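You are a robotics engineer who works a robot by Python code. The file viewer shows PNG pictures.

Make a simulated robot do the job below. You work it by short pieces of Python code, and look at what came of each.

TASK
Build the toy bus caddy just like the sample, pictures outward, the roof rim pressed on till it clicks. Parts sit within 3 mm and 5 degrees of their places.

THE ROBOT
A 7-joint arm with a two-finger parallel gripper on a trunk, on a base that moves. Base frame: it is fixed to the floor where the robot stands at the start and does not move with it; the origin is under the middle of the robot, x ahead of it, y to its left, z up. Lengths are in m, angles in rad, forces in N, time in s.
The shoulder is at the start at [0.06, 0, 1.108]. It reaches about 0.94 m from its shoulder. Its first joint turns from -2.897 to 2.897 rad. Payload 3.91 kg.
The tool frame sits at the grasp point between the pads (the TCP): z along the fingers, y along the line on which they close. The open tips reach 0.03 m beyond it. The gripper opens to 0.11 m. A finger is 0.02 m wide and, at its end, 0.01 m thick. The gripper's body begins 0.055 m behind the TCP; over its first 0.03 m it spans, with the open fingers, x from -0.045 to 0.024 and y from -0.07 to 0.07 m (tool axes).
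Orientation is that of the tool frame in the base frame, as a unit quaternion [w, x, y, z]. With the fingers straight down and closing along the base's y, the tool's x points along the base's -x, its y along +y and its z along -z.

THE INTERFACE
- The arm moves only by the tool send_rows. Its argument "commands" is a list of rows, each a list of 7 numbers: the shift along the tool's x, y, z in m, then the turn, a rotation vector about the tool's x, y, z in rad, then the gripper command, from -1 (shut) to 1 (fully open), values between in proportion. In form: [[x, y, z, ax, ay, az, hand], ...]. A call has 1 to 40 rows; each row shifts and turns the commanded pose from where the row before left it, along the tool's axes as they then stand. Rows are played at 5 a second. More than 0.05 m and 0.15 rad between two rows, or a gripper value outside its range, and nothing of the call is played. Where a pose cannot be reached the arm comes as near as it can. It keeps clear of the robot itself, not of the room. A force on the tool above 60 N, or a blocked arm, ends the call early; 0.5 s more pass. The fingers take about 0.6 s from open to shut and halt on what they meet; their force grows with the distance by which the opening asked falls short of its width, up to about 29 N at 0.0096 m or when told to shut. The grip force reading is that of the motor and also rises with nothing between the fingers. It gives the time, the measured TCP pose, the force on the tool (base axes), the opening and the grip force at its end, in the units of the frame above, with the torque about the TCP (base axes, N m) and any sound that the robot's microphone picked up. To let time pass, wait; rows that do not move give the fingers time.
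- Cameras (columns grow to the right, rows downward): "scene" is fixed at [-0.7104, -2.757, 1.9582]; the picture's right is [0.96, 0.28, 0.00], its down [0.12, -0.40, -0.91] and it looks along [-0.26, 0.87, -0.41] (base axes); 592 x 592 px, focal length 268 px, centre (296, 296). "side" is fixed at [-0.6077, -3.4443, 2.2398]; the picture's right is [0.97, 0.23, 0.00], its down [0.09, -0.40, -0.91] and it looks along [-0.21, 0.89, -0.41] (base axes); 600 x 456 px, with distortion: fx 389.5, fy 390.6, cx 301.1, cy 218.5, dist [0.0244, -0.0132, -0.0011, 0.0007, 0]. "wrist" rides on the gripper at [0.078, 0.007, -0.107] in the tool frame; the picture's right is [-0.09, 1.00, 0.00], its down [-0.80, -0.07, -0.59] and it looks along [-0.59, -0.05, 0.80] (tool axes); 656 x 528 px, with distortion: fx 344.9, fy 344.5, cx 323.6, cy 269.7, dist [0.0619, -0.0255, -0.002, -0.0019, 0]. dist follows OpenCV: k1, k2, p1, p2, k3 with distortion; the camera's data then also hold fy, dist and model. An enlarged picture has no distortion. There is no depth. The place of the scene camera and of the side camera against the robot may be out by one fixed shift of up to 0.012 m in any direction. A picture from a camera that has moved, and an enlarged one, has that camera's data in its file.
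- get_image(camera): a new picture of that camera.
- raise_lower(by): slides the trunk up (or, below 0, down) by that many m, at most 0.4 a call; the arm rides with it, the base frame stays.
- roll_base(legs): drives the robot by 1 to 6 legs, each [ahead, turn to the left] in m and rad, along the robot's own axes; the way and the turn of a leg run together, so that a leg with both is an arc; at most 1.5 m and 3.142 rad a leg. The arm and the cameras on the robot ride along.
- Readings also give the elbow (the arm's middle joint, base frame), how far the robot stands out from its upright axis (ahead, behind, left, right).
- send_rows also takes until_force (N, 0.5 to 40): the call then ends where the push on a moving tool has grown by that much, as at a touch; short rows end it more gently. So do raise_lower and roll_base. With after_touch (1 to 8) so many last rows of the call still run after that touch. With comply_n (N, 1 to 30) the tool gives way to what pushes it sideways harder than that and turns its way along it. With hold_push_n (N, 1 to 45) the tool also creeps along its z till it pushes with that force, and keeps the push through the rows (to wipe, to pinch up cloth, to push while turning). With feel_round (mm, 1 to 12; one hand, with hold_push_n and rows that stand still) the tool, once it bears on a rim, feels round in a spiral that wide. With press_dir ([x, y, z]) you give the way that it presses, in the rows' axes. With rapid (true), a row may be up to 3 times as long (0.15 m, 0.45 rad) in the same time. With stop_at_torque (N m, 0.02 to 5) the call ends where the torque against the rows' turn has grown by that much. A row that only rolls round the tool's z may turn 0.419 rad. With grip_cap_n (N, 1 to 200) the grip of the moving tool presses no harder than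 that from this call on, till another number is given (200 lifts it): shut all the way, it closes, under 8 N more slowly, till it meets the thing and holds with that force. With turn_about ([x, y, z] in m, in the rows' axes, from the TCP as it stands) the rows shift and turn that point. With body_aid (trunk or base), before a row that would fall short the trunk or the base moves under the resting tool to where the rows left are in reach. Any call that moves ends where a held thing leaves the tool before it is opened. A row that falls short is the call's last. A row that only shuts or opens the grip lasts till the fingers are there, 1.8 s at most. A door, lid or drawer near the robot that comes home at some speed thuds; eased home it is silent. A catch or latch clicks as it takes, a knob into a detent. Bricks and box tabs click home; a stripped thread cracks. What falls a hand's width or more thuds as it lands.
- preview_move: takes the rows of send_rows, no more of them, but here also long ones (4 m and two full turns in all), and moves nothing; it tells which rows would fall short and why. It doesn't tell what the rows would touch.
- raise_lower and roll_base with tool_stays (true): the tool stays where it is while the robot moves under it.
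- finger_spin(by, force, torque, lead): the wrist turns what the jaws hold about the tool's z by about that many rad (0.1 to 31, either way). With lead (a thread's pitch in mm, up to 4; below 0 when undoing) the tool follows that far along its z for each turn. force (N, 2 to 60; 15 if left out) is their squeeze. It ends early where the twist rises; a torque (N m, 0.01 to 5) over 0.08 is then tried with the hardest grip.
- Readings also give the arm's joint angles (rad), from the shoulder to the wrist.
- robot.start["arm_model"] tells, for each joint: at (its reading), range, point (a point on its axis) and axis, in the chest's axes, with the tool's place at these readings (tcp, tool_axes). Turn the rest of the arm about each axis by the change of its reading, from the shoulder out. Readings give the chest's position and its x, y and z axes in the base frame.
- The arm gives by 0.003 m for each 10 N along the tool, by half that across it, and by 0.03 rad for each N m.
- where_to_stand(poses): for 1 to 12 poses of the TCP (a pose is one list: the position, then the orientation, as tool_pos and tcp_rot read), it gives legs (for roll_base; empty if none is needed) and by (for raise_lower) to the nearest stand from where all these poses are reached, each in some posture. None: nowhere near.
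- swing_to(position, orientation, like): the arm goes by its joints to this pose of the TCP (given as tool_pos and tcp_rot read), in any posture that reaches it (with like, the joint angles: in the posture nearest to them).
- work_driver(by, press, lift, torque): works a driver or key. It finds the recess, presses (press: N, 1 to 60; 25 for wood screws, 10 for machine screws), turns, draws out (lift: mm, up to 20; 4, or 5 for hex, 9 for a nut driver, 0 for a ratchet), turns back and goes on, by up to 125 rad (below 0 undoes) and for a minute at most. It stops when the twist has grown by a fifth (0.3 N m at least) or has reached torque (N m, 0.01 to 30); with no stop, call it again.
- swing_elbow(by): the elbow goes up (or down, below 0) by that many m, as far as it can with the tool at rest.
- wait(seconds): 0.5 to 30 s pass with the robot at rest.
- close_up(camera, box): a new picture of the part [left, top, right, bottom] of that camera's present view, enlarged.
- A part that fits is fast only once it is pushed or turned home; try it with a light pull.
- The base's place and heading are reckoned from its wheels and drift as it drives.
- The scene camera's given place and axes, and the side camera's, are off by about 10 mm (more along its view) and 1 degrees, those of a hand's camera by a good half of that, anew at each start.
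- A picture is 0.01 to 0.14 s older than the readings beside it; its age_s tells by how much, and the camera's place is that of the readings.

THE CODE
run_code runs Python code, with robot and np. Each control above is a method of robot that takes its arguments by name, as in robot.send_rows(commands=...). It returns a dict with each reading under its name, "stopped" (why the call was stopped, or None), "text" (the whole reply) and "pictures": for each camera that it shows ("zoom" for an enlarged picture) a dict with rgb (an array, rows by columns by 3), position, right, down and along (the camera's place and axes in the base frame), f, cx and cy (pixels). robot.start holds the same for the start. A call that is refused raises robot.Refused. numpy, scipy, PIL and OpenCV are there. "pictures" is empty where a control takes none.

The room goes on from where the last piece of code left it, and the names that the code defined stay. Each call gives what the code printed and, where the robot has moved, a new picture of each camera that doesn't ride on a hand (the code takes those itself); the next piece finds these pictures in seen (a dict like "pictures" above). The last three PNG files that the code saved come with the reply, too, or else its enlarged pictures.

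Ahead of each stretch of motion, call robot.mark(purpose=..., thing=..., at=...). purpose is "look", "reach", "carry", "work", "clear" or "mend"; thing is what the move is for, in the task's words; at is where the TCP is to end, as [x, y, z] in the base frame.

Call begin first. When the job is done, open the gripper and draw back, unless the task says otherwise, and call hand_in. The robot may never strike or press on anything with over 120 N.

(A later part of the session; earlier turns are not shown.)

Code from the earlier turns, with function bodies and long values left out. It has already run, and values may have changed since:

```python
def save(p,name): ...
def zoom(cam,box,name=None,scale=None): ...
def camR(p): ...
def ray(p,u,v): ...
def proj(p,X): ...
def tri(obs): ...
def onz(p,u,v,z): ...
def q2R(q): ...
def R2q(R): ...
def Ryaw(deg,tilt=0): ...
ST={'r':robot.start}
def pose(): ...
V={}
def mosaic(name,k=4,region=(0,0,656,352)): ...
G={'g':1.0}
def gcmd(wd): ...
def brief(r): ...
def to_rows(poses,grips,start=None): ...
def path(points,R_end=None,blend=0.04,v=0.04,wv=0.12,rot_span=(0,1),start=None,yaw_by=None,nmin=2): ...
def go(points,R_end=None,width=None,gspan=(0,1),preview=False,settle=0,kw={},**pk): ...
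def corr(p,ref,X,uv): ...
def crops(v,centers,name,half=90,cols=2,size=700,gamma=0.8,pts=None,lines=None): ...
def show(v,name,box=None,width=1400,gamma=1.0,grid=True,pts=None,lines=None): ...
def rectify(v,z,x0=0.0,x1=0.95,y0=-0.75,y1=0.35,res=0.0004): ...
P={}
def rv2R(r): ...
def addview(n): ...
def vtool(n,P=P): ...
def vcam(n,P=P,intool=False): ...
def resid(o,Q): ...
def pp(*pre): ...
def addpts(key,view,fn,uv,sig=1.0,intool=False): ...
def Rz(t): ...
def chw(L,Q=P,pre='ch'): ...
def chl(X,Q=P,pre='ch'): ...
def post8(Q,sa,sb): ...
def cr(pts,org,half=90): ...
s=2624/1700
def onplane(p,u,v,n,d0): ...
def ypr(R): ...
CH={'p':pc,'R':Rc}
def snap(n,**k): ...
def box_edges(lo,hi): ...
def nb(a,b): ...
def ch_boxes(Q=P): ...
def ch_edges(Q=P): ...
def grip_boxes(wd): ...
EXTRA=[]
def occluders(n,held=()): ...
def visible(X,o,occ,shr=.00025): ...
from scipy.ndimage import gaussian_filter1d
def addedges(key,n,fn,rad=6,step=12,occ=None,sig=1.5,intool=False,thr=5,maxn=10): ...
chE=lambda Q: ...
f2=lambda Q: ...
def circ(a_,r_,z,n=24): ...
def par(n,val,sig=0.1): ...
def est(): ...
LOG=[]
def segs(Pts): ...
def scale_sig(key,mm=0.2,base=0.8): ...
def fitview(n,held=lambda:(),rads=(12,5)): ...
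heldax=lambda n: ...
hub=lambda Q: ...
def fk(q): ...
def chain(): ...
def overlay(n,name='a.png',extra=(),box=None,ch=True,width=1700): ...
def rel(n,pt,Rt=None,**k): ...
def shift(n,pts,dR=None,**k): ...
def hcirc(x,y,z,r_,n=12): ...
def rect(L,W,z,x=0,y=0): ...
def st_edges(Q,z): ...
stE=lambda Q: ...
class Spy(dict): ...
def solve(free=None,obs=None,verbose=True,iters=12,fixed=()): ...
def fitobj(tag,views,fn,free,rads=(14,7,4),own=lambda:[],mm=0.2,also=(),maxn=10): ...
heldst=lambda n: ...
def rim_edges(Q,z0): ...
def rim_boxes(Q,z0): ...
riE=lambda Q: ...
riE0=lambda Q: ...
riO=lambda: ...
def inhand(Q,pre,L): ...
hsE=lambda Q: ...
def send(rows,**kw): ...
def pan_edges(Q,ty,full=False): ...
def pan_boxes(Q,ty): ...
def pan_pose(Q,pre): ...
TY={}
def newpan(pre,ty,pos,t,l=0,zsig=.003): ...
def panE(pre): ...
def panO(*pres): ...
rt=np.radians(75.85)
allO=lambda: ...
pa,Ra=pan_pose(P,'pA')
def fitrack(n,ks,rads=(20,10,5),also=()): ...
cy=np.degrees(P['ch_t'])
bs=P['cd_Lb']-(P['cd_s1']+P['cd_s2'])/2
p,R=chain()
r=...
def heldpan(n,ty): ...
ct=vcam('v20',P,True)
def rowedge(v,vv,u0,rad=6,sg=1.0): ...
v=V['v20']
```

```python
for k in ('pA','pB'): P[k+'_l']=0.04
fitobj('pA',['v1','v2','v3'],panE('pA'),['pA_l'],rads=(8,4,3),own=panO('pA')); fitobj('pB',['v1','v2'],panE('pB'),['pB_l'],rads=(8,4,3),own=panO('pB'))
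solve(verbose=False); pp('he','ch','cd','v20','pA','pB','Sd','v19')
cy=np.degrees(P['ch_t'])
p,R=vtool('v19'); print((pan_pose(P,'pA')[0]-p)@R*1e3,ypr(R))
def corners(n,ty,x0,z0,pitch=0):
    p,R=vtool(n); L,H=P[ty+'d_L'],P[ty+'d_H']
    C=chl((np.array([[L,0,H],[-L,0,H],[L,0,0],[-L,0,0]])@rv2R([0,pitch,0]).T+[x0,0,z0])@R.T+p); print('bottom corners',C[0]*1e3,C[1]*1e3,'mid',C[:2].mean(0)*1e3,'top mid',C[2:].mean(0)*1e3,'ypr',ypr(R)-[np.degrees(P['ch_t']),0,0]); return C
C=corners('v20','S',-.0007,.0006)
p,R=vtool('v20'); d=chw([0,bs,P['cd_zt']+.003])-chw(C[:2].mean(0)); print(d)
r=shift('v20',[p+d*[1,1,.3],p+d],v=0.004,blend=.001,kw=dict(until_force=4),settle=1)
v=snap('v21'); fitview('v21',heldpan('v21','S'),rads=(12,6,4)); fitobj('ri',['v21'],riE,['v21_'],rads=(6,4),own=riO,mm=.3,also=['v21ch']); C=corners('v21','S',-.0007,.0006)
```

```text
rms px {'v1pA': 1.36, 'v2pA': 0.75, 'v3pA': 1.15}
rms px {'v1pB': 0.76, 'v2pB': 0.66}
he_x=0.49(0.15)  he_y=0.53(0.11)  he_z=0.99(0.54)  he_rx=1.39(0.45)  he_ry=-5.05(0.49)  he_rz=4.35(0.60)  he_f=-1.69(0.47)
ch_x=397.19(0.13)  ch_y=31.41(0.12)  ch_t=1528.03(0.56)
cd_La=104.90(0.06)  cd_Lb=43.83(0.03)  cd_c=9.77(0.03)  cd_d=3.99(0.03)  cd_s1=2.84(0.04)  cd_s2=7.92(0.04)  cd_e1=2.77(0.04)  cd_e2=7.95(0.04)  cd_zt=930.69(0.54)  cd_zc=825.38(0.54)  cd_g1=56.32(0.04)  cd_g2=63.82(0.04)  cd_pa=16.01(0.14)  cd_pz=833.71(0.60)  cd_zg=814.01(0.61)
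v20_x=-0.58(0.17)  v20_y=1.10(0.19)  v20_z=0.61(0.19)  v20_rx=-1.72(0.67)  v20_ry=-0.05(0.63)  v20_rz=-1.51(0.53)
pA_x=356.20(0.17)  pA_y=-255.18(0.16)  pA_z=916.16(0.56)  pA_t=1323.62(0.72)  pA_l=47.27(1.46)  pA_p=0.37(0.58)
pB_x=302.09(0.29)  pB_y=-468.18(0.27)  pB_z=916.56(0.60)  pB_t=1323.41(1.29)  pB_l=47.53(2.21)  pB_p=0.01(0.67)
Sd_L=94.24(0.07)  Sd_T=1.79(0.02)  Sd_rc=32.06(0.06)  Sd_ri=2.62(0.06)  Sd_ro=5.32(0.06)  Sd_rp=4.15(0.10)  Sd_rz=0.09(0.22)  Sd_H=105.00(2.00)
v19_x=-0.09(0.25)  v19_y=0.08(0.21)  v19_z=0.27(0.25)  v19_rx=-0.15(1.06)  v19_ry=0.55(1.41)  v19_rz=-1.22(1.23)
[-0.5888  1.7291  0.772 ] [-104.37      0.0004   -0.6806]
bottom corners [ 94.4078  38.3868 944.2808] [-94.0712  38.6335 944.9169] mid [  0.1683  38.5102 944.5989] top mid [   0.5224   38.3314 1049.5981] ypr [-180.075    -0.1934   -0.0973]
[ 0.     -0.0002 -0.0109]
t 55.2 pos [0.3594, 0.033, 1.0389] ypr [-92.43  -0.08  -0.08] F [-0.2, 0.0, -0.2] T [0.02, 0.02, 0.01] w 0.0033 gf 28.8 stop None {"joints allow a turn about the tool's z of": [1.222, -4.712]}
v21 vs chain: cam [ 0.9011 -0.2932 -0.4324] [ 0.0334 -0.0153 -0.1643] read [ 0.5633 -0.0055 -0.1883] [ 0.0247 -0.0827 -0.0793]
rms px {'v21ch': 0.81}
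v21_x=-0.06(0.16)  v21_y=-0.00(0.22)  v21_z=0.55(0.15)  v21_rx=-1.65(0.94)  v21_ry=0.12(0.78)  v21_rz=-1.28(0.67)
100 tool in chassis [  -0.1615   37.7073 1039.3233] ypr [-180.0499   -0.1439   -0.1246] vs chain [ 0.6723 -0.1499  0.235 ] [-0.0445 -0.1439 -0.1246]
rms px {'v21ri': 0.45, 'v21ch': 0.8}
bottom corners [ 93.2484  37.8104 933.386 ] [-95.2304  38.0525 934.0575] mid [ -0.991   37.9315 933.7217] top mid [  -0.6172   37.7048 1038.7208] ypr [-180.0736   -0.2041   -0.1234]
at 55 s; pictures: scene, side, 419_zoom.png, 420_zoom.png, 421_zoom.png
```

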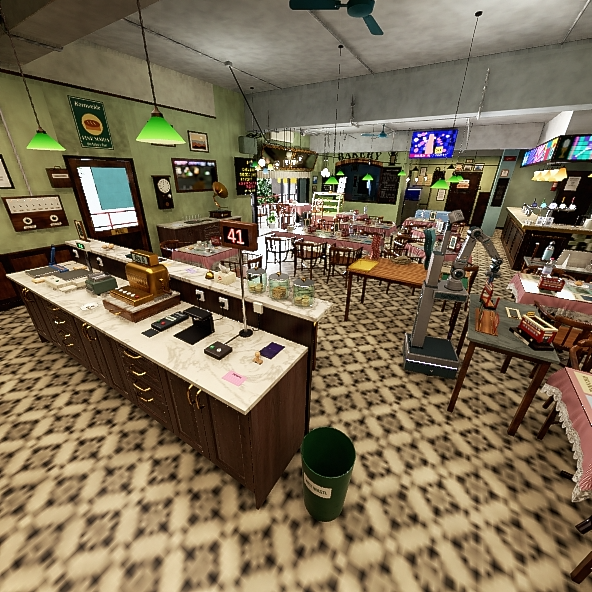

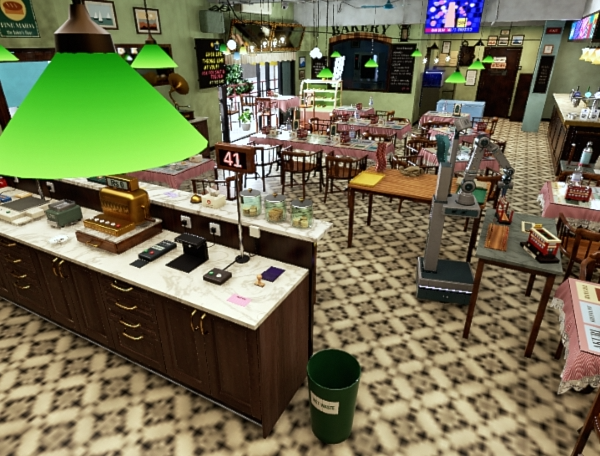

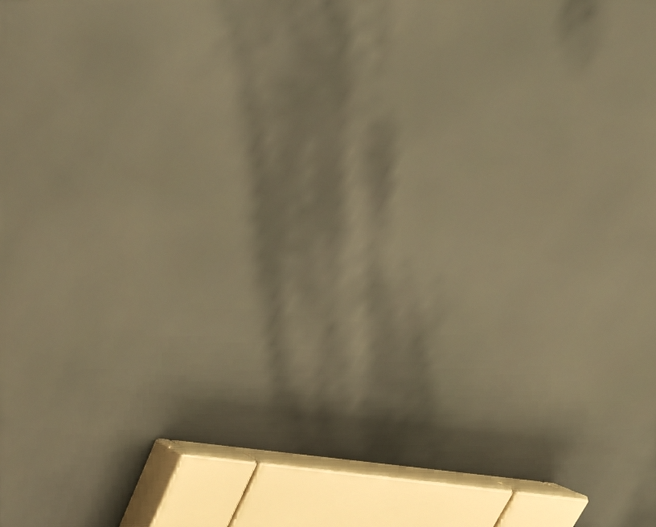

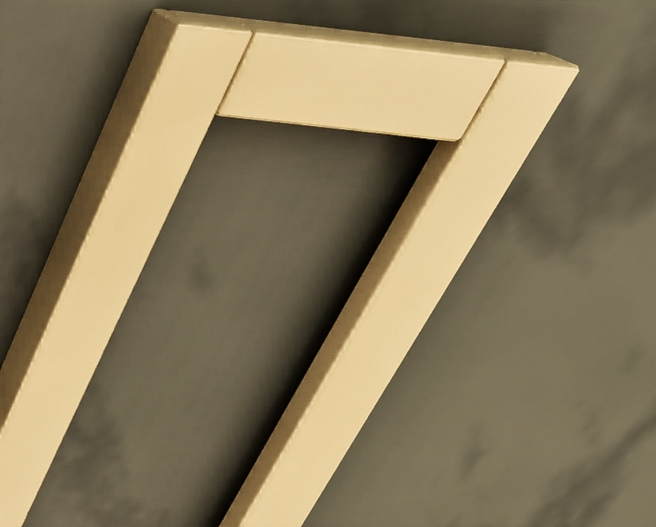

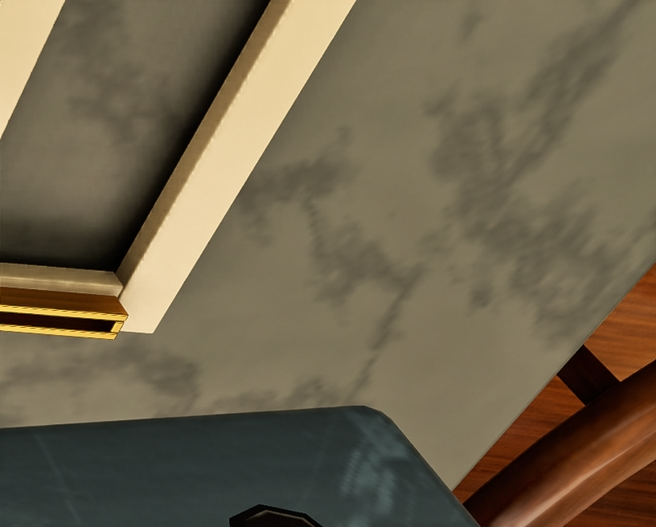

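```python
print(r['joint angles'])
NV=[21]
def nextv(): NV[0]+=1; return 'v%d'%NV[0]
def look(ty,x0,z0,rim=True,pitch=0,**k):
    n=nextv(); v=snap(n,**k); fitview(n,heldpan(n,ty),rads=(14,7,4))
    if rim: fitobj('ri',[n],riE,[n+'_'],rads=(6,4),own=riO,mm=.3,also=[n+'ch'])
    C=corners(n,ty,x0,z0,pitch); print(n,v['joints']); overlay(n,width=1100); return n,C
p,R=vtool('v21'); d=chw([0,bs,P['cd_zt']+.002])-chw(C[:2].mean(0)); print(d)
r=shift('v21',p+d,v=0.004,kw=dict(until_force=4),settle=1)
n,C=look('S',-.0007,.0006)
```

```text
[0.061, 0.024, 0.176, 2.416, -0.01, 0.705, 1.737]
[-0.0005  0.001  -0.001 ]
t 56.0 pos [0.358, 0.0347, 1.0373] ypr [-92.43  -0.16   0.  ] F [-0.4, -0.3, 0.2] T [0.0, 0.02, -0.01] w 0.0033 gf 28.9 stop None {"joints allow a turn about the tool's z of": [1.222, -4.712]}
v22 vs chain: cam [-1.4021 -0.1468  0.1948] [ 0.0638 -0.0861 -0.129 ] read [-0.3419  0.6814 -0.7537] [ 0.0246 -0.162   0.0034]
rms px {'v22ch': 0.8}
v22_x=0.63(0.17)  v22_y=-0.01(0.22)  v22_z=0.02(0.14)  v22_rx=-1.44(0.93)  v22_ry=0.01(0.78)  v22_rz=-0.87(0.67)
101 tool in chassis [   1.1925   39.1711 1037.7971] ypr [-180.0112   -0.2065   -0.0598] vs chain [-0.2374  0.2525 -0.2567] [-0.0058 -0.2065 -0.0598]
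rms px {'v22ri': 0.4, 'v22ch': 0.81}
bottom corners [ 94.348   39.1132 931.7902] [-94.1308  39.2639 932.497 ] mid [  0.1086  39.1885 932.1436] top mid [   0.5022   39.0167 1037.1427] ypr [-180.0458   -0.2148   -0.0936]
v22 [0.059, 0.026, 0.178, 2.421, -0.01, 0.698, 1.74]
at 56 s; pictures: scene, side, a.png
```

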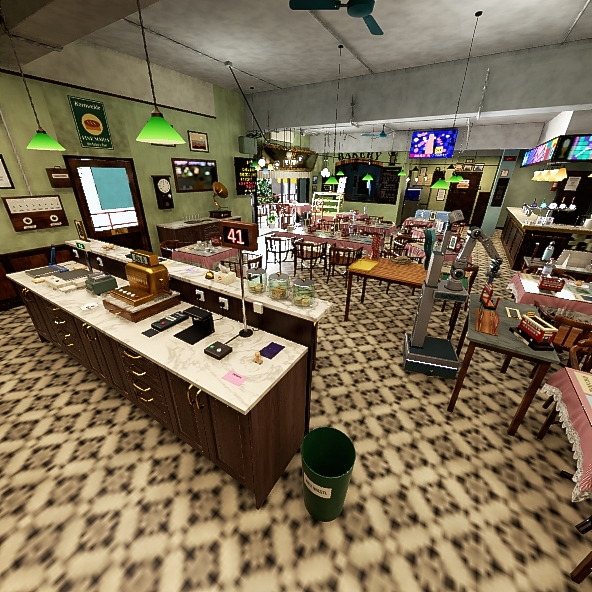

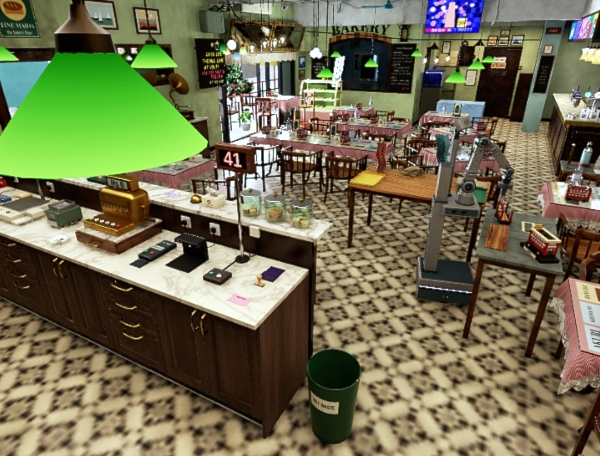

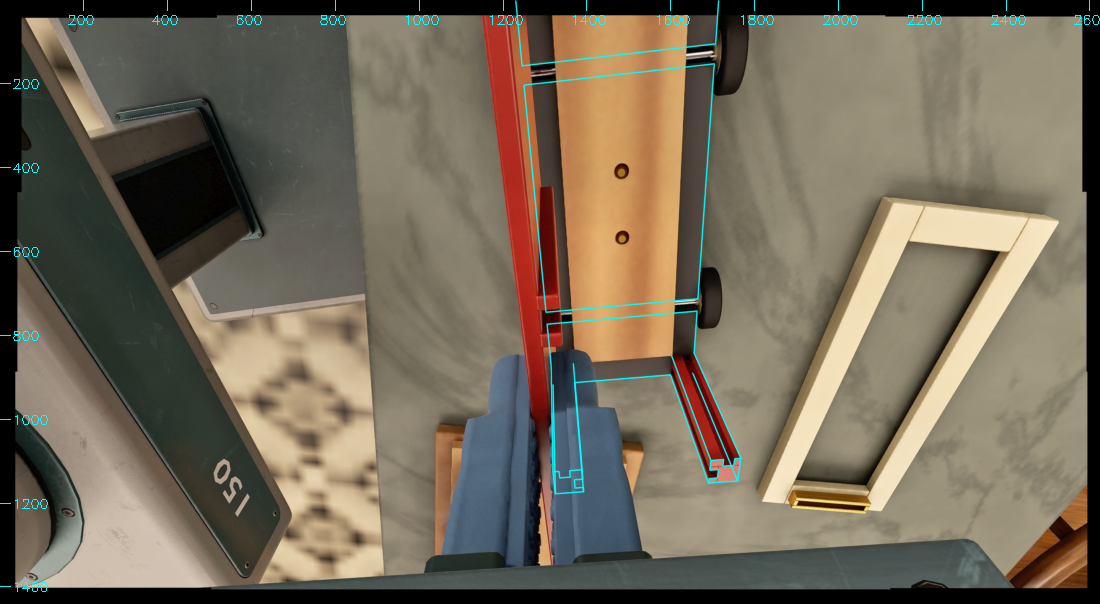

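```python
def chv(d): return Rz(P['ch_t'])@np.array(d,float)
p,R=vtool(n)
r=shift(n,[p+chv([0,-.00035,-.0005]),p+chv([0,-.00035,-.010])],v=0.0018,blend=.0003,kw=dict(until_force=3),settle=1)
n,C=look('S',-.0007,.0006)
```

```text
t 58.0 pos [0.3582, 0.034, 1.0282] ypr [-92.43  -0.08  -0.08] F [-0.3, -0.2, -0.8] T [0.04, 0.02, 0.02] w 0.0033 gf 29.4 stop None {"joints allow a turn about the tool's z of": [1.222, -4.712]}
v23 vs chain: cam [-0.1545 -0.3399 -1.0345] [-0.069  -0.2102 -0.1353] read [-0.4915 -0.0036  0.1463] [ 0.0247 -0.0827 -0.0793]
rms px {'v23ch': 0.86}
v23_x=0.69(0.16)  v23_y=0.37(0.22)  v23_z=0.51(0.14)  v23_rx=-0.48(0.95)  v23_ry=-0.52(0.78)  v23_rz=-0.02(0.67)
99 tool in chassis [   1.1644   38.2135 1028.1211] ypr [-180.0287   -0.1729   -0.0766] vs chain [0.3685 0.1984 0.0673] [-0.0233 -0.1729 -0.0766]
rms px {'v23ri': 0.49, 'v23ch': 0.85}
bottom corners [ 94.4687  38.251  922.1725] [-94.0101  38.4112 922.8736] mid [  0.2293  38.3311 922.523 ] top mid [   0.6197   38.1562 1027.5222] ypr [-180.0487   -0.2131   -0.0953]
v23 [0.058, 0.051, 0.176, 2.429, -0.017, 0.665, 1.747]
at 58 s; pictures: scene, side, a.png
```

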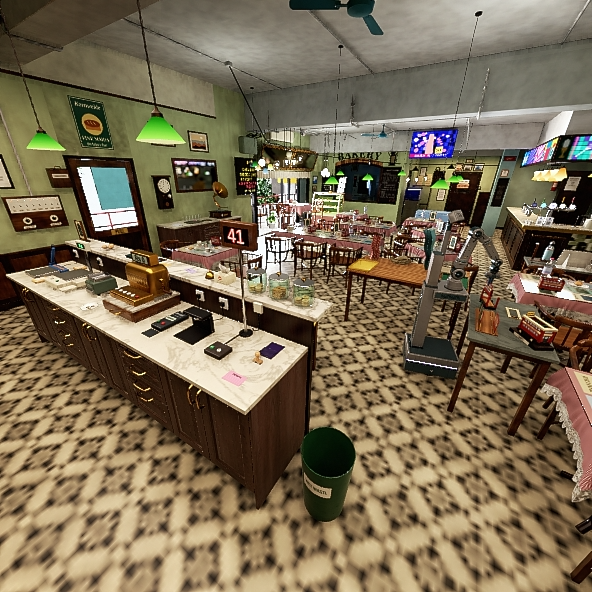

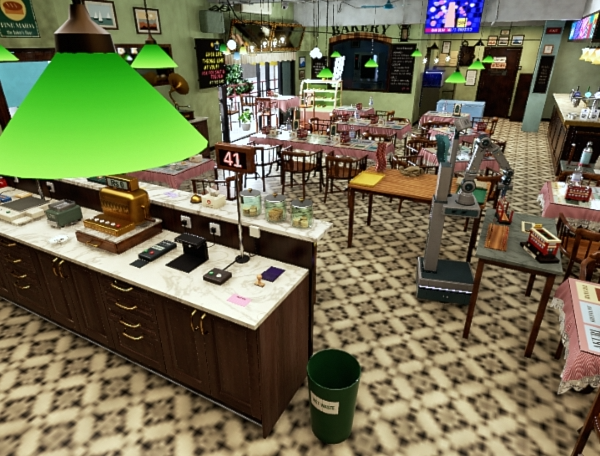

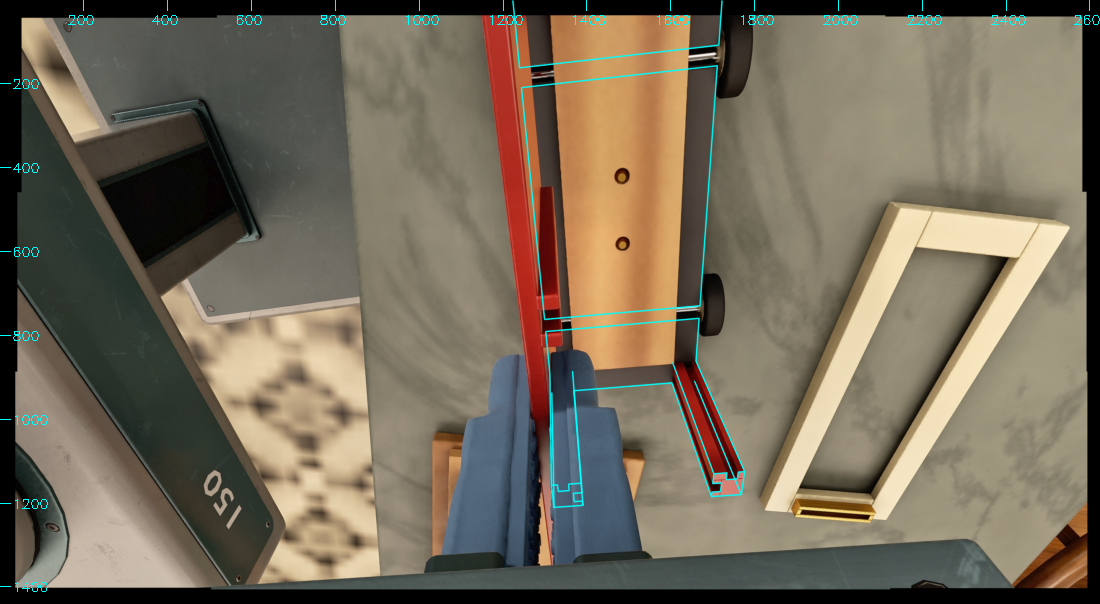

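```python
p,R=vtool(n)
shift(n,p+chv([-.0003,.0002,-.1]),v=0.005,preview=True)
r=shift(n,p+chv([-.0003,.0002,-.101]),v=0.005,kw=dict(until_force=6),settle=1)
n,C=look('S',-.0007,.0006)
zoom('scene',[472,276,516,320],'z1.png',1.7);
```

```text
22 every row is in reach
t 63.0 pos [0.3604, 0.0348, 0.9306] ypr [-92.43  -0.08  -0.08] F [0.4, 0.0, 1.3] T [0.01, -0.02, -0.01] w 0.0033 gf 28.9 stop stopped in row 22: the force on the tool changed by as much as was asked; the commanded pose now lies on the row's line, as far along as the tool got {"joints allow a turn about the tool's z of": [2.443, -5.934], 'stopped in row 22': "the force on the tool changed by as much as was asked; the commanded pose now lies on the row's line, as far along as the tool got"}

v24 vs chain: cam [-0.9531 -0.5003 -0.0518] [ 0.0195 -0.0205 -0.0096] read [0.9531 0.5003 0.0518] [-0.0194  0.0205  0.0096]
rms px {'v24ch': 1.5}
v24_x=-0.39(0.14)  v24_y=0.10(0.15)  v24_z=0.07(0.19)  v24_rx=0.32(1.21)  v24_ry=0.57(1.23)  v24_rz=-2.03(0.65)
93 tool in chassis [  1.3658  38.2233 930.6229] ypr [-180.0776   -0.0864   -0.1221] vs chain [-0.3881  0.104   0.0748] [-0.1164  0.0168 -0.0332]
rms px {'v24ri': 0.61, 'v24ch': 1.51}
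bottom corners [ 94.7554  38.2557 824.695 ] [-93.724   38.5724 825.1327] mid [  0.5157  38.414  824.9139] top mid [  0.7593  38.3027 929.9135] ypr [-180.0963   -0.133    -0.0605]
v24 [0.03, 0.33, 0.161, 2.501, -0.168, 0.321, 1.894]
at 63 s; pictures: scene, side, a.png, z1.png
```

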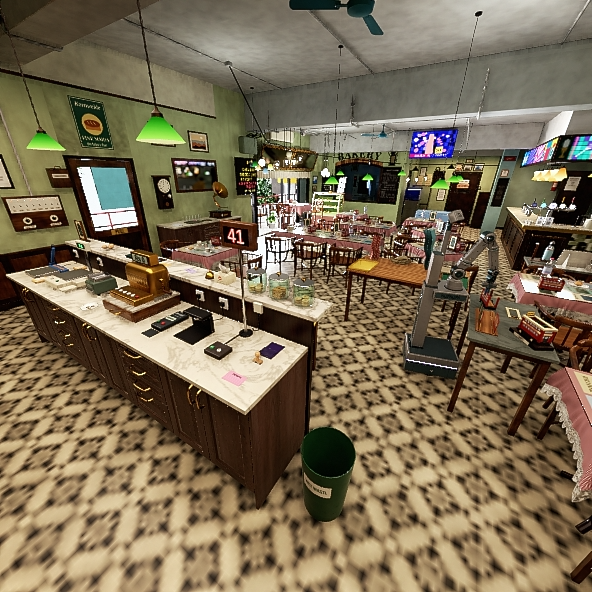

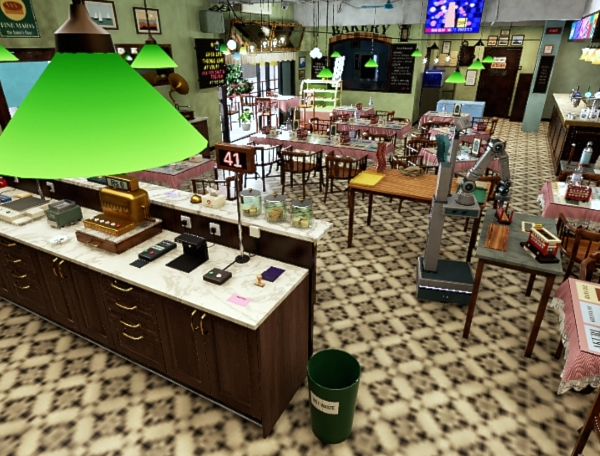

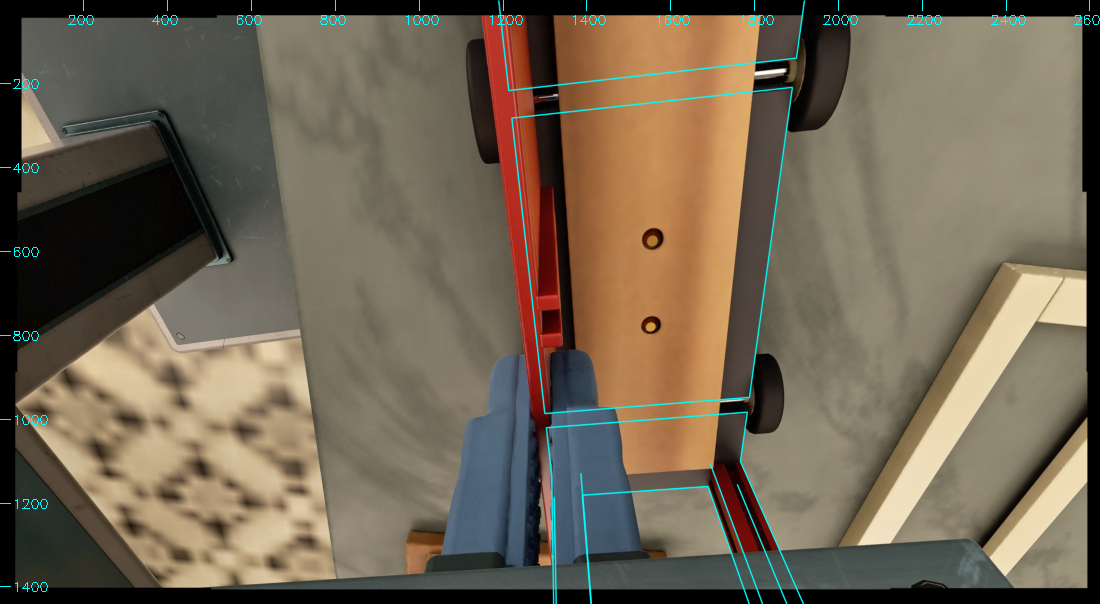

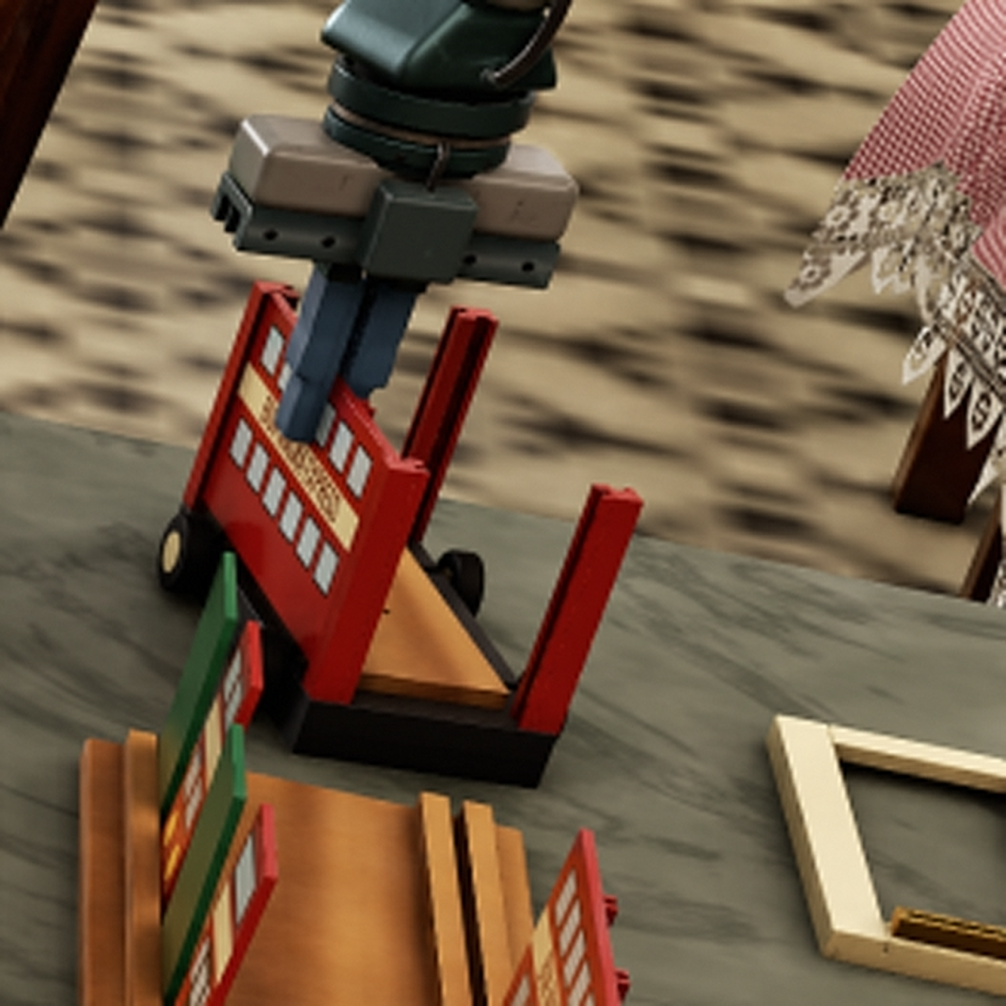

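```python
par('Sd_H',.1045,.0002); par('Ed_H',.1045,.0002)
robot.mark(purpose='clear',thing='first side panel',at=list(chw([0,bs,0.98])))
r=send([[0,0,0,0,0,0,gcmd(0.022)]])
INRACK=['pB','pR','pD','pF','pE','pG']; allO=lambda:panO(*INRACK)()
def grasp_pt(k):
    p,R=pan_pose(P,k); b=p+R@[0,0,-P[TY[k]+'d_H']+.004]; return np.array([b[0],b[1],p[2]])
pb=grasp_pt('pB'); print(pb)
robot.mark(purpose='reach',thing='second side panel',at=list(pb))
p,R=chain()
r=go([[p[0],p[1],1.0],[pb[0]+.003,pb[1]+0.025,0.995],pb+[0,0,0.04]],Ryaw(np.degrees(P['pB_t'])-180),start=chain(),blend=[0.035,0.035],rot_span=(0.2,0.85),width=0.03,gspan=(0.3,0.7),settle=1,v=.045)
n=nextv(); v=snap(n); fitrack(n,['pB','pR'])
overlay(n,extra=np.vstack([panE(k)(P) for k in INRACK]),ch=False)
```

```text
t 63.6 pos [0.3604, 0.0349, 0.9305] ypr [-92.43  -0.08  -0.08] F [0.3, 0.4, 0.6] T [0.05, -0.02, 0.01] w 0.0223 gf 0.1 stop None {'mean force': [0.0, -0.24, 0.46], "joints allow a turn about the tool's z of": [2.443, -5.934]}
[ 0.2975 -0.467   0.9166]
t 67.2 pos [0.2961, -0.4666, 0.9565] ypr [-104.22    0.34    0.12] F [-0.1, 0.5, -0.8] T [0.03, -0.01, 0.02] w 0.0282 gf 0.1 stop None {"joints allow a turn about the tool's z of": [3.142, -4.538]}
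v25 vs chain: cam [-0.6793 -1.9467 -0.6929] [0.0258 0.3841 0.2094] read [-1.36    0.4139 -0.0641] [-0.0452  0.3418  0.1207]
rms px {'v25pB': 1.69, 'v25pR': 1.29}
v25_x=-0.93(0.07)  v25_y=0.96(0.07)  v25_z=-0.19(0.11)  v25_rx=-1.29(0.91)  v25_ry=1.98(1.02)  v25_rz=5.22(0.49)
[ 0.2955 -0.4668  0.956 ] [-103.8855    0.2635    0.0729]
at 67 s; pictures: scene, side, a.png
```

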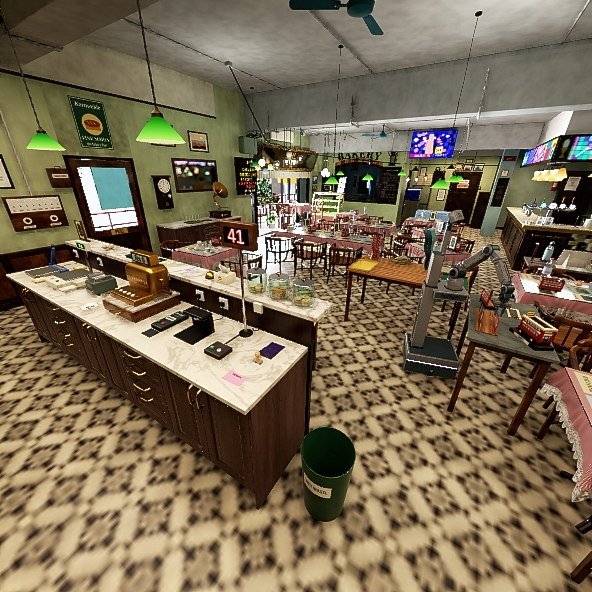

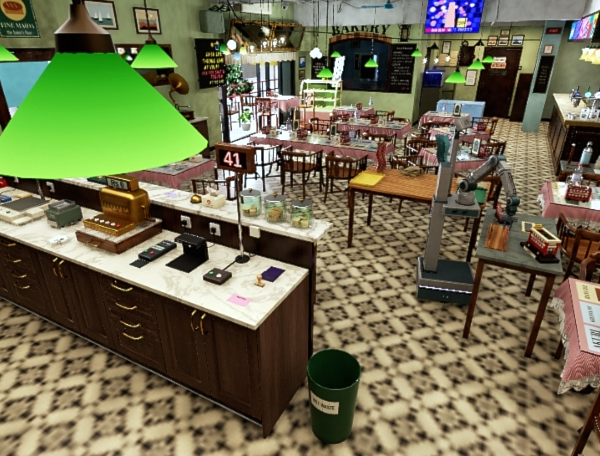

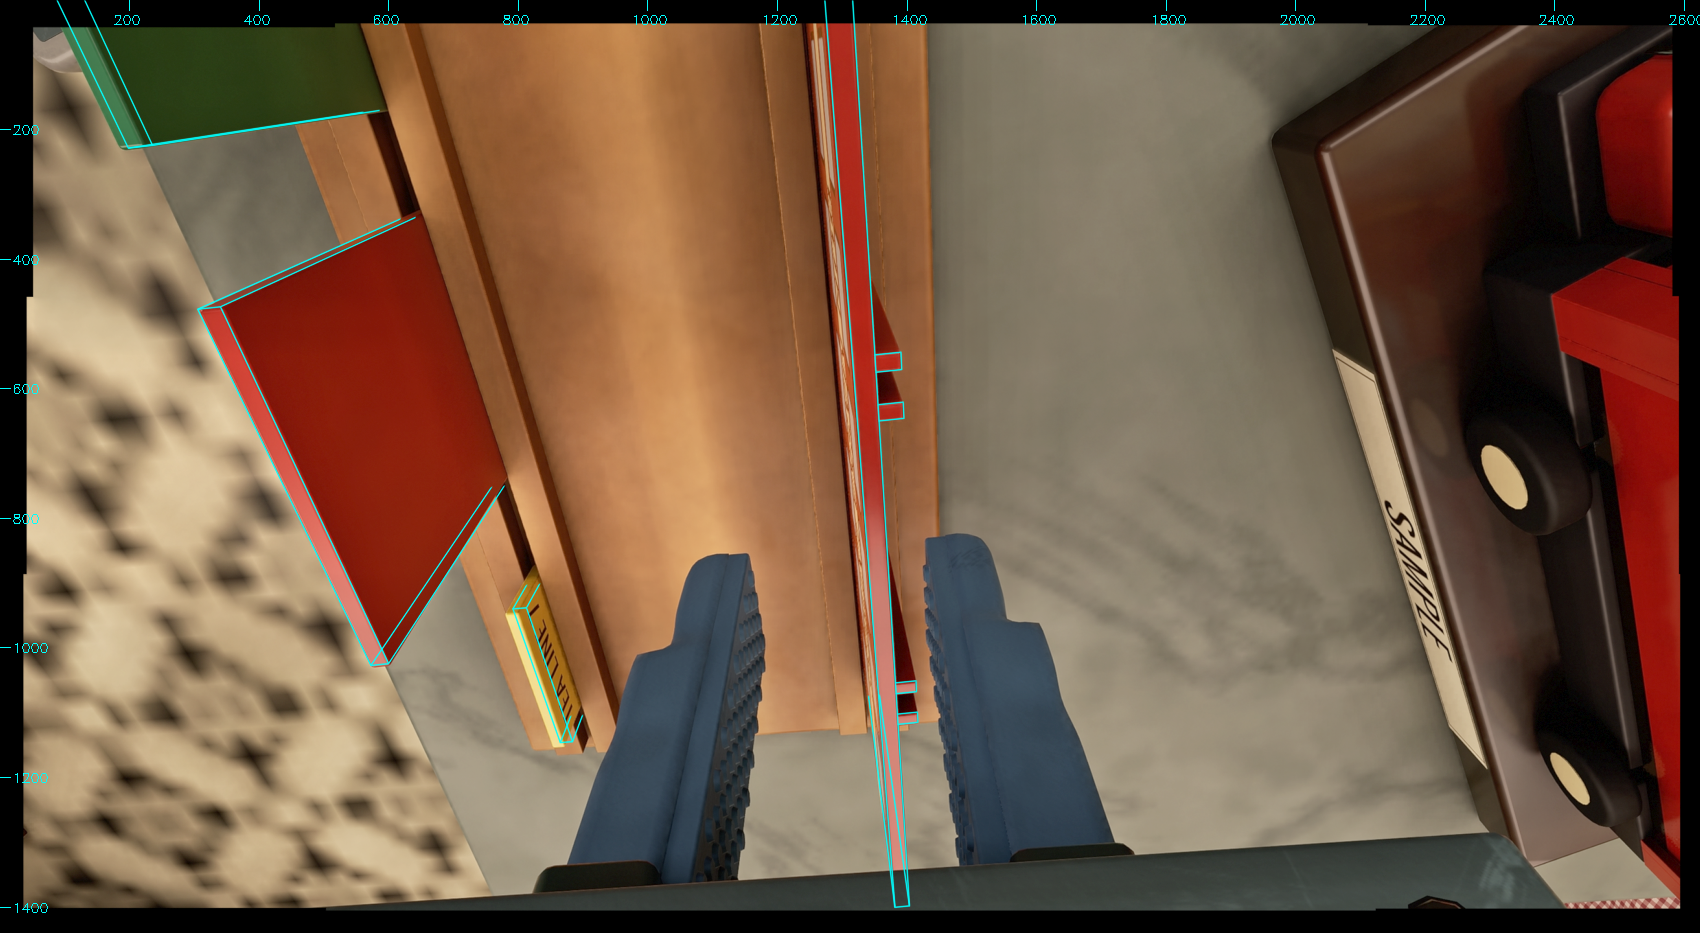

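```python
X1=tri([(vcam('v1'),679,675),(vcam('v25'),558*s,746*s)])[0]; X2=tri([(vcam('v1'),881,655),(vcam('v25'),511*s,614*s)])[0]; print(X1,X2)
newpan('pG','G',(X1+X2)/2,rt); par('Gd_H',.031,.002)
fitobj('pG',['v0','v1','v25'],panE('pG'),['pG_','Gd_L'],rads=(6,4,3),own=allO)
fitobj('pD',['v25'],panE('pD'),['pD_'],rads=(14,6,4),own=allO,also=['v1pD','v18pD'])
solve(verbose=False); pp('he','pB','pD','pR','pG','Gd','v25','v1_','ch')
pb=grasp_pt('pB'); p,R=vtool(n); print((pb-p)@R*1e3)
r=shift(n,pb,v=0.012,width=0.02,settle=1)
r=send([[0,0,0,0,0,0,-1]])
n=nextv(); v=snap(n); fitrack(n,['pR','pG','pD'],rads=(14,7,4)); overlay(n,extra=np.vstack([panE(k)(P) for k in INRACK]),ch=False,width=1100)
p,R=vtool(n); print((pan_pose(P,'pB')[0]-p)@R*1e3)
```

```text
[ 0.1771 -0.5335  0.8436] [ 0.1895 -0.4855  0.8442]
rms px {'v0pG': 1.75, 'v1pG': 2.19, 'v25pG': 1.28}
rms px {'v25pD': 0.83, 'v1pD': 0.82, 'v18pD': 1.26}
he_x=0.60(0.13)  he_y=0.46(0.10)  he_z=0.93(0.52)  he_rx=1.41(0.40)  he_ry=-5.53(0.43)  he_rz=3.83(0.53)  he_f=-1.71(0.43)
pB_x=302.31(0.23)  pB_y=-468.48(0.23)  pB_z=916.46(0.56)  pB_t=1323.35(0.94)  pB_l=48.07(1.71)  pB_p=0.04(0.64)
pD_x=227.50(0.20)  pD_y=-336.30(0.19)  pD_z=908.59(0.57)  pD_t=1324.54(2.50)  pD_l=-0.64(2.84)  pD_p=0.12(0.64)
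pR_x=210.55(0.22)  pR_y=-424.48(0.22)  pR_z=915.94(0.56)  pR_t=1324.06(1.91)  pR_l=51.97(2.29)  pR_p=-0.01(0.62)
pG_x=183.37(0.27)  pG_y=-510.29(0.29)  pG_z=842.79(0.61)  pG_t=1321.54(2.60)  pG_l=27.34(16.50)  pG_p=0.00(0.69)
Gd_L=24.86(0.10)  Gd_T=1.87(0.04)  Gd_H=31.00(2.00)
v25_x=-0.76(0.24)  v25_y=0.58(0.21)  v25_z=-0.63(0.22)  v25_rx=-0.20(0.91)  v25_ry=-0.35(1.25)  v25_rz=2.90(0.89)
v1_x=-0.31(0.26)  v1_y=-0.36(0.23)  v1_z=-0.06(0.21)  v1_rx=-0.28(0.75)  v1_ry=2.01(1.06)  v1_rz=-0.14(0.63)
ch_x=397.07(0.11)  ch_y=31.31(0.11)  ch_t=1528.82(0.49)
[ 0.1308  1.7826 39.0996]
t 68.8 pos [0.2975, -0.4674, 0.9156] ypr [-104.22    0.41    0.03] F [0.0, 0.5, -0.3] T [0.01, -0.01, 0.03] w 0.0193 gf 0.1 stop None {"joints allow a turn about the tool's z of": [3.142, -4.538]}
t 69.4 pos [0.2973, -0.4674, 0.9157] ypr [-104.22    0.41    0.03] F [0.0, 0.1, 0.5] T [0.02, 0.02, -0.02] w 0.0035 gf 28.8 stop None {'mean force': [0.03, 0.21, 0.28], "joints allow a turn about the tool's z of": [3.142, -4.538]}
v26 vs chain: cam [-2.7712 -1.9799 -1.8211] [-0.0129  0.3327  0.1135] read [-2.1042 -0.2864 -1.7722] [-0.0455  0.4122  0.0303]
rms px {'v26pR': 0.92, 'v26pG': 1.06, 'v26pD': 0.87}
v26_x=0.32(0.10)  v26_y=0.80(0.10)  v26_z=0.97(0.13)  v26_rx=-0.59(0.78)  v26_ry=-1.08(1.05)  v26_rz=1.30(0.91)
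[ 0.2973 -0.4674  0.9166] [-104.1288    0.3546    0.14  ]
[0.2242 5.1223 0.1949]
at 69 s; pictures: scene, side, a.png
```

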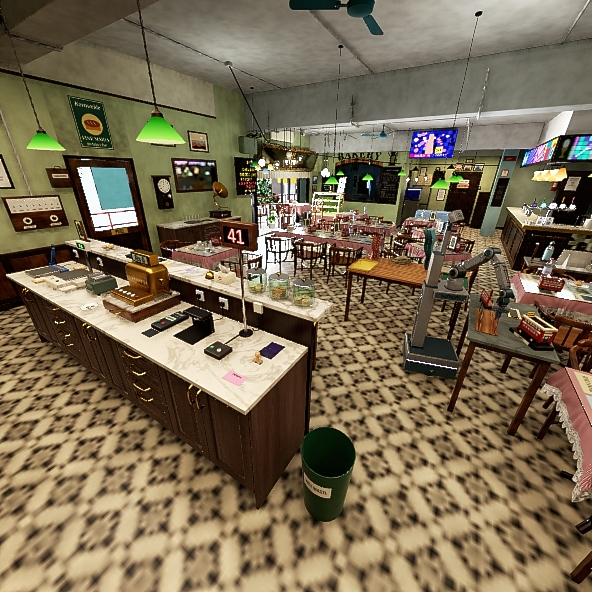

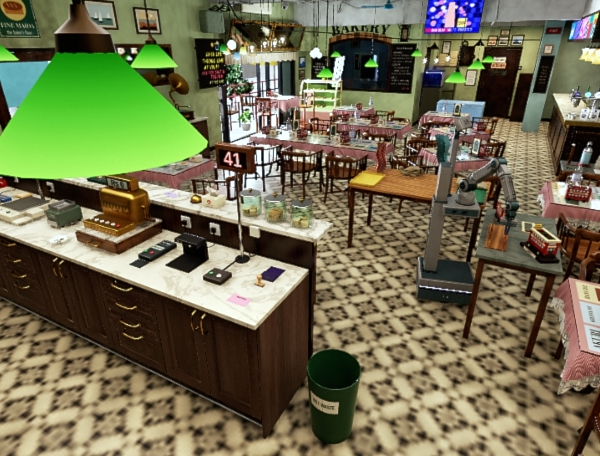

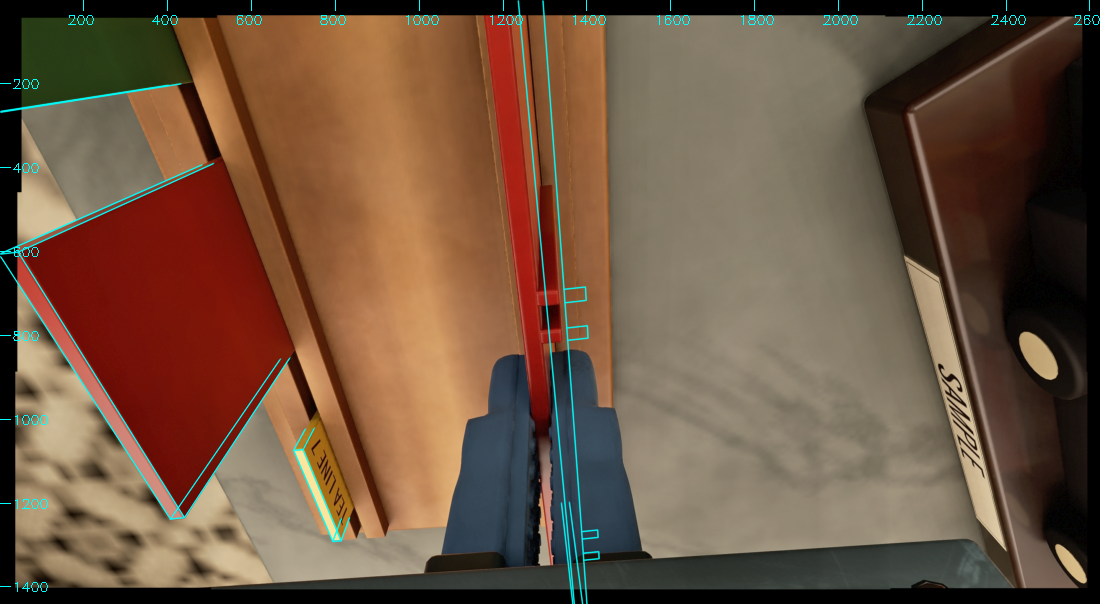

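```python
import re
def advance(p,R,rows,stopped,pe):
    k=len(rows)
    m=re.search(r'in row (\d+)',stopped or '')
    if m: k=int(m.group(1))
    dirn=None
    for row in rows[:k]:
        d=R@row[:3]
        if np.linalg.norm(d)>1e-6: dirn=d/np.linalg.norm(d)
        p=p+d; R=R@rv2R(row[3:6])
    if stopped and dirn is not None: p=p+dirn*((pe-p)@dirn)
    return p,R
i0=[i for i,l in enumerate(LOG) if l['r']['stopped']][0]
p,R=LOG[i0-1]['chp'],LOG[i0-1]['chR']
for l in LOG[i0:]:
    p,R=advance(p,R,l['rows'],l['r']['stopped'],np.array(l['r']['tool_pos'])); l['chp'],l['chR']=p,R
    for k,vv in V.items():
        if 'r' in vv and vv['r']['t']==l['r']['t']:
            vv['chp'],vv['chR']=p,R; p1,R1=vtool(k); print(k,(p1-p)*1e3,ypr(R1)-ypr(R),ypr(R))
CH['p'],CH['R']=p,R
def send(rows,**kw):
    r=robot.send_rows(commands=rows,**kw); ST['r']=r; G['g']=rows[-1][6]; brief(r)
    pe=est()[0] if (r['stopped'] or 'hold_push_n' in kw or 'comply_n' in kw) else None
    CH['p'],CH['R']=advance(CH['p'],CH['R'],rows,r['stopped'],pe)
    if 'hold_push_n' in kw or 'comply_n' in kw: CH['p']=pe
    LOG.append(dict(rows=rows,kw=kw,r={k:x for k,x in r.items() if k!='pictures'},chp=CH['p'].copy(),chR=CH['R'].copy()))
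    return r
INRACK.remove('pB'); cy=np.degrees(P['ch_t']); bs=P['cd_Lb']-(P['cd_s1']+P['cd_s2'])/2
HB=dict(x0=.0002,z0=.0001,pitch=-np.radians(.35))
newpan('qA','S',chw([.0006,bs,.9299]),P['ch_t']); EXTRA.append(lambda:panO('qA')()[0])
robot.mark(purpose='carry',thing='second side panel',at=list(chw([0,-bs,0.93])))
p,R=chain(); Rt=Ryaw(cy,0.35)
args=dict(start=chain(),v=0.036,wv=.135,blend=[0.06,0.02],rot_span=(0.17,0.93),settle=1,yaw_by=cy-ypr(R)[0])
pts=[[p[0],p[1],1.085],chw([0.0005,-bs,1.075]),chw([0.0005,-bs,1.048])]
go(pts,Rt,preview=True,**args)
r=go(pts,Rt,**args)
n,C=look('S',rim=False,**HB); overlay(n,extra=np.vstack([riE(P),panE('qA')(P)]))
```

```text
v17 [-0.0719 -0.4434  0.222 ] [0.0671 0.091  0.1569] [-92.8737   0.       0.    ]
v18 [ 0.9376 -0.557  -0.0477] [0.2151 0.3959 0.2488] [-104.2762    0.02     -0.1559]
v19 [-0.6222  0.2652  0.2802] [-0.0918 -0.0196 -0.5254] [-104.2762    0.02     -0.1559]
v20 [-0.6017  0.8258 -0.1078] [ 0.0714 -0.2155  0.051 ] [-92.5782   0.0512  -0.1486]
v21 [-0.0303 -0.1858 -0.0796] [ 0.0734 -0.2259  0.0252] [-92.5782   0.0512  -0.1486]
v22 [-0.7997 -0.0311 -0.6305] [ 0.1019 -0.2368  0.0552] [-92.5782   0.0512  -0.1486]
v23 [-0.2574  0.0617 -0.2426] [ 0.0978 -0.2344  0.0528] [-92.5782   0.0512  -0.1486]
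v24 [ 0.074   0.4385 -0.0985] [ 0.0457 -0.1659  0.0747] [-92.5782   0.0512  -0.1486]
v25 [0.2767 0.0276 0.2457] [0.3236 0.2178 0.2772] [-104.3413    0.139    -0.0899]
v26 [-0.0272 -0.2211  0.4286] [0.2125 0.2156 0.2299] [-104.3413    0.139    -0.0899]
31 every row is in reach
t 76.1 pos [0.4347, 0.0305, 1.0486] ypr [87.41  0.16 -0.  ] F [0.0, -0.5, -0.3] T [0.0, -0.04, 0.02] w 0.0035 gf 29.3 stop None {"joints allow a turn about the tool's z of": [4.363, -2.618]}
v27 vs chain: cam [-1.5601  0.1305  0.3325] [-0.2117 -0.1352 -0.0783] read [-0.8059  0.3015  0.6   ] [-0.188  -0.188  -0.0037]
rms px {'v27ch': 0.51}
v27_x=0.29(0.21)  v27_y=-0.06(0.27)  v27_z=0.33(0.21)  v27_rx=-0.43(1.11)  v27_ry=-0.17(1.01)  v27_rz=-0.26(1.37)
46 tool in chassis [   0.6199  -37.5481 1048.7989] ypr [-0.2148  0.2124 -0.0519] vs chain [-0.8908  0.1575  0.7989] [-0.2148 -0.1376 -0.0519]
bottom corners [-93.5993 -37.2901 943.9737] [ 94.9396 -37.9958 944.4264] mid [  0.6701 -37.6429 944.2   ] top mid [   0.4196  -37.5474 1048.6997] ypr [-0.2148  0.2124 -0.0519]
v27 [0.525, 0.218, 0.674, 2.187, -0.195, 0.794, -1.251]
at 76 s; pictures: scene, side, a.png
```

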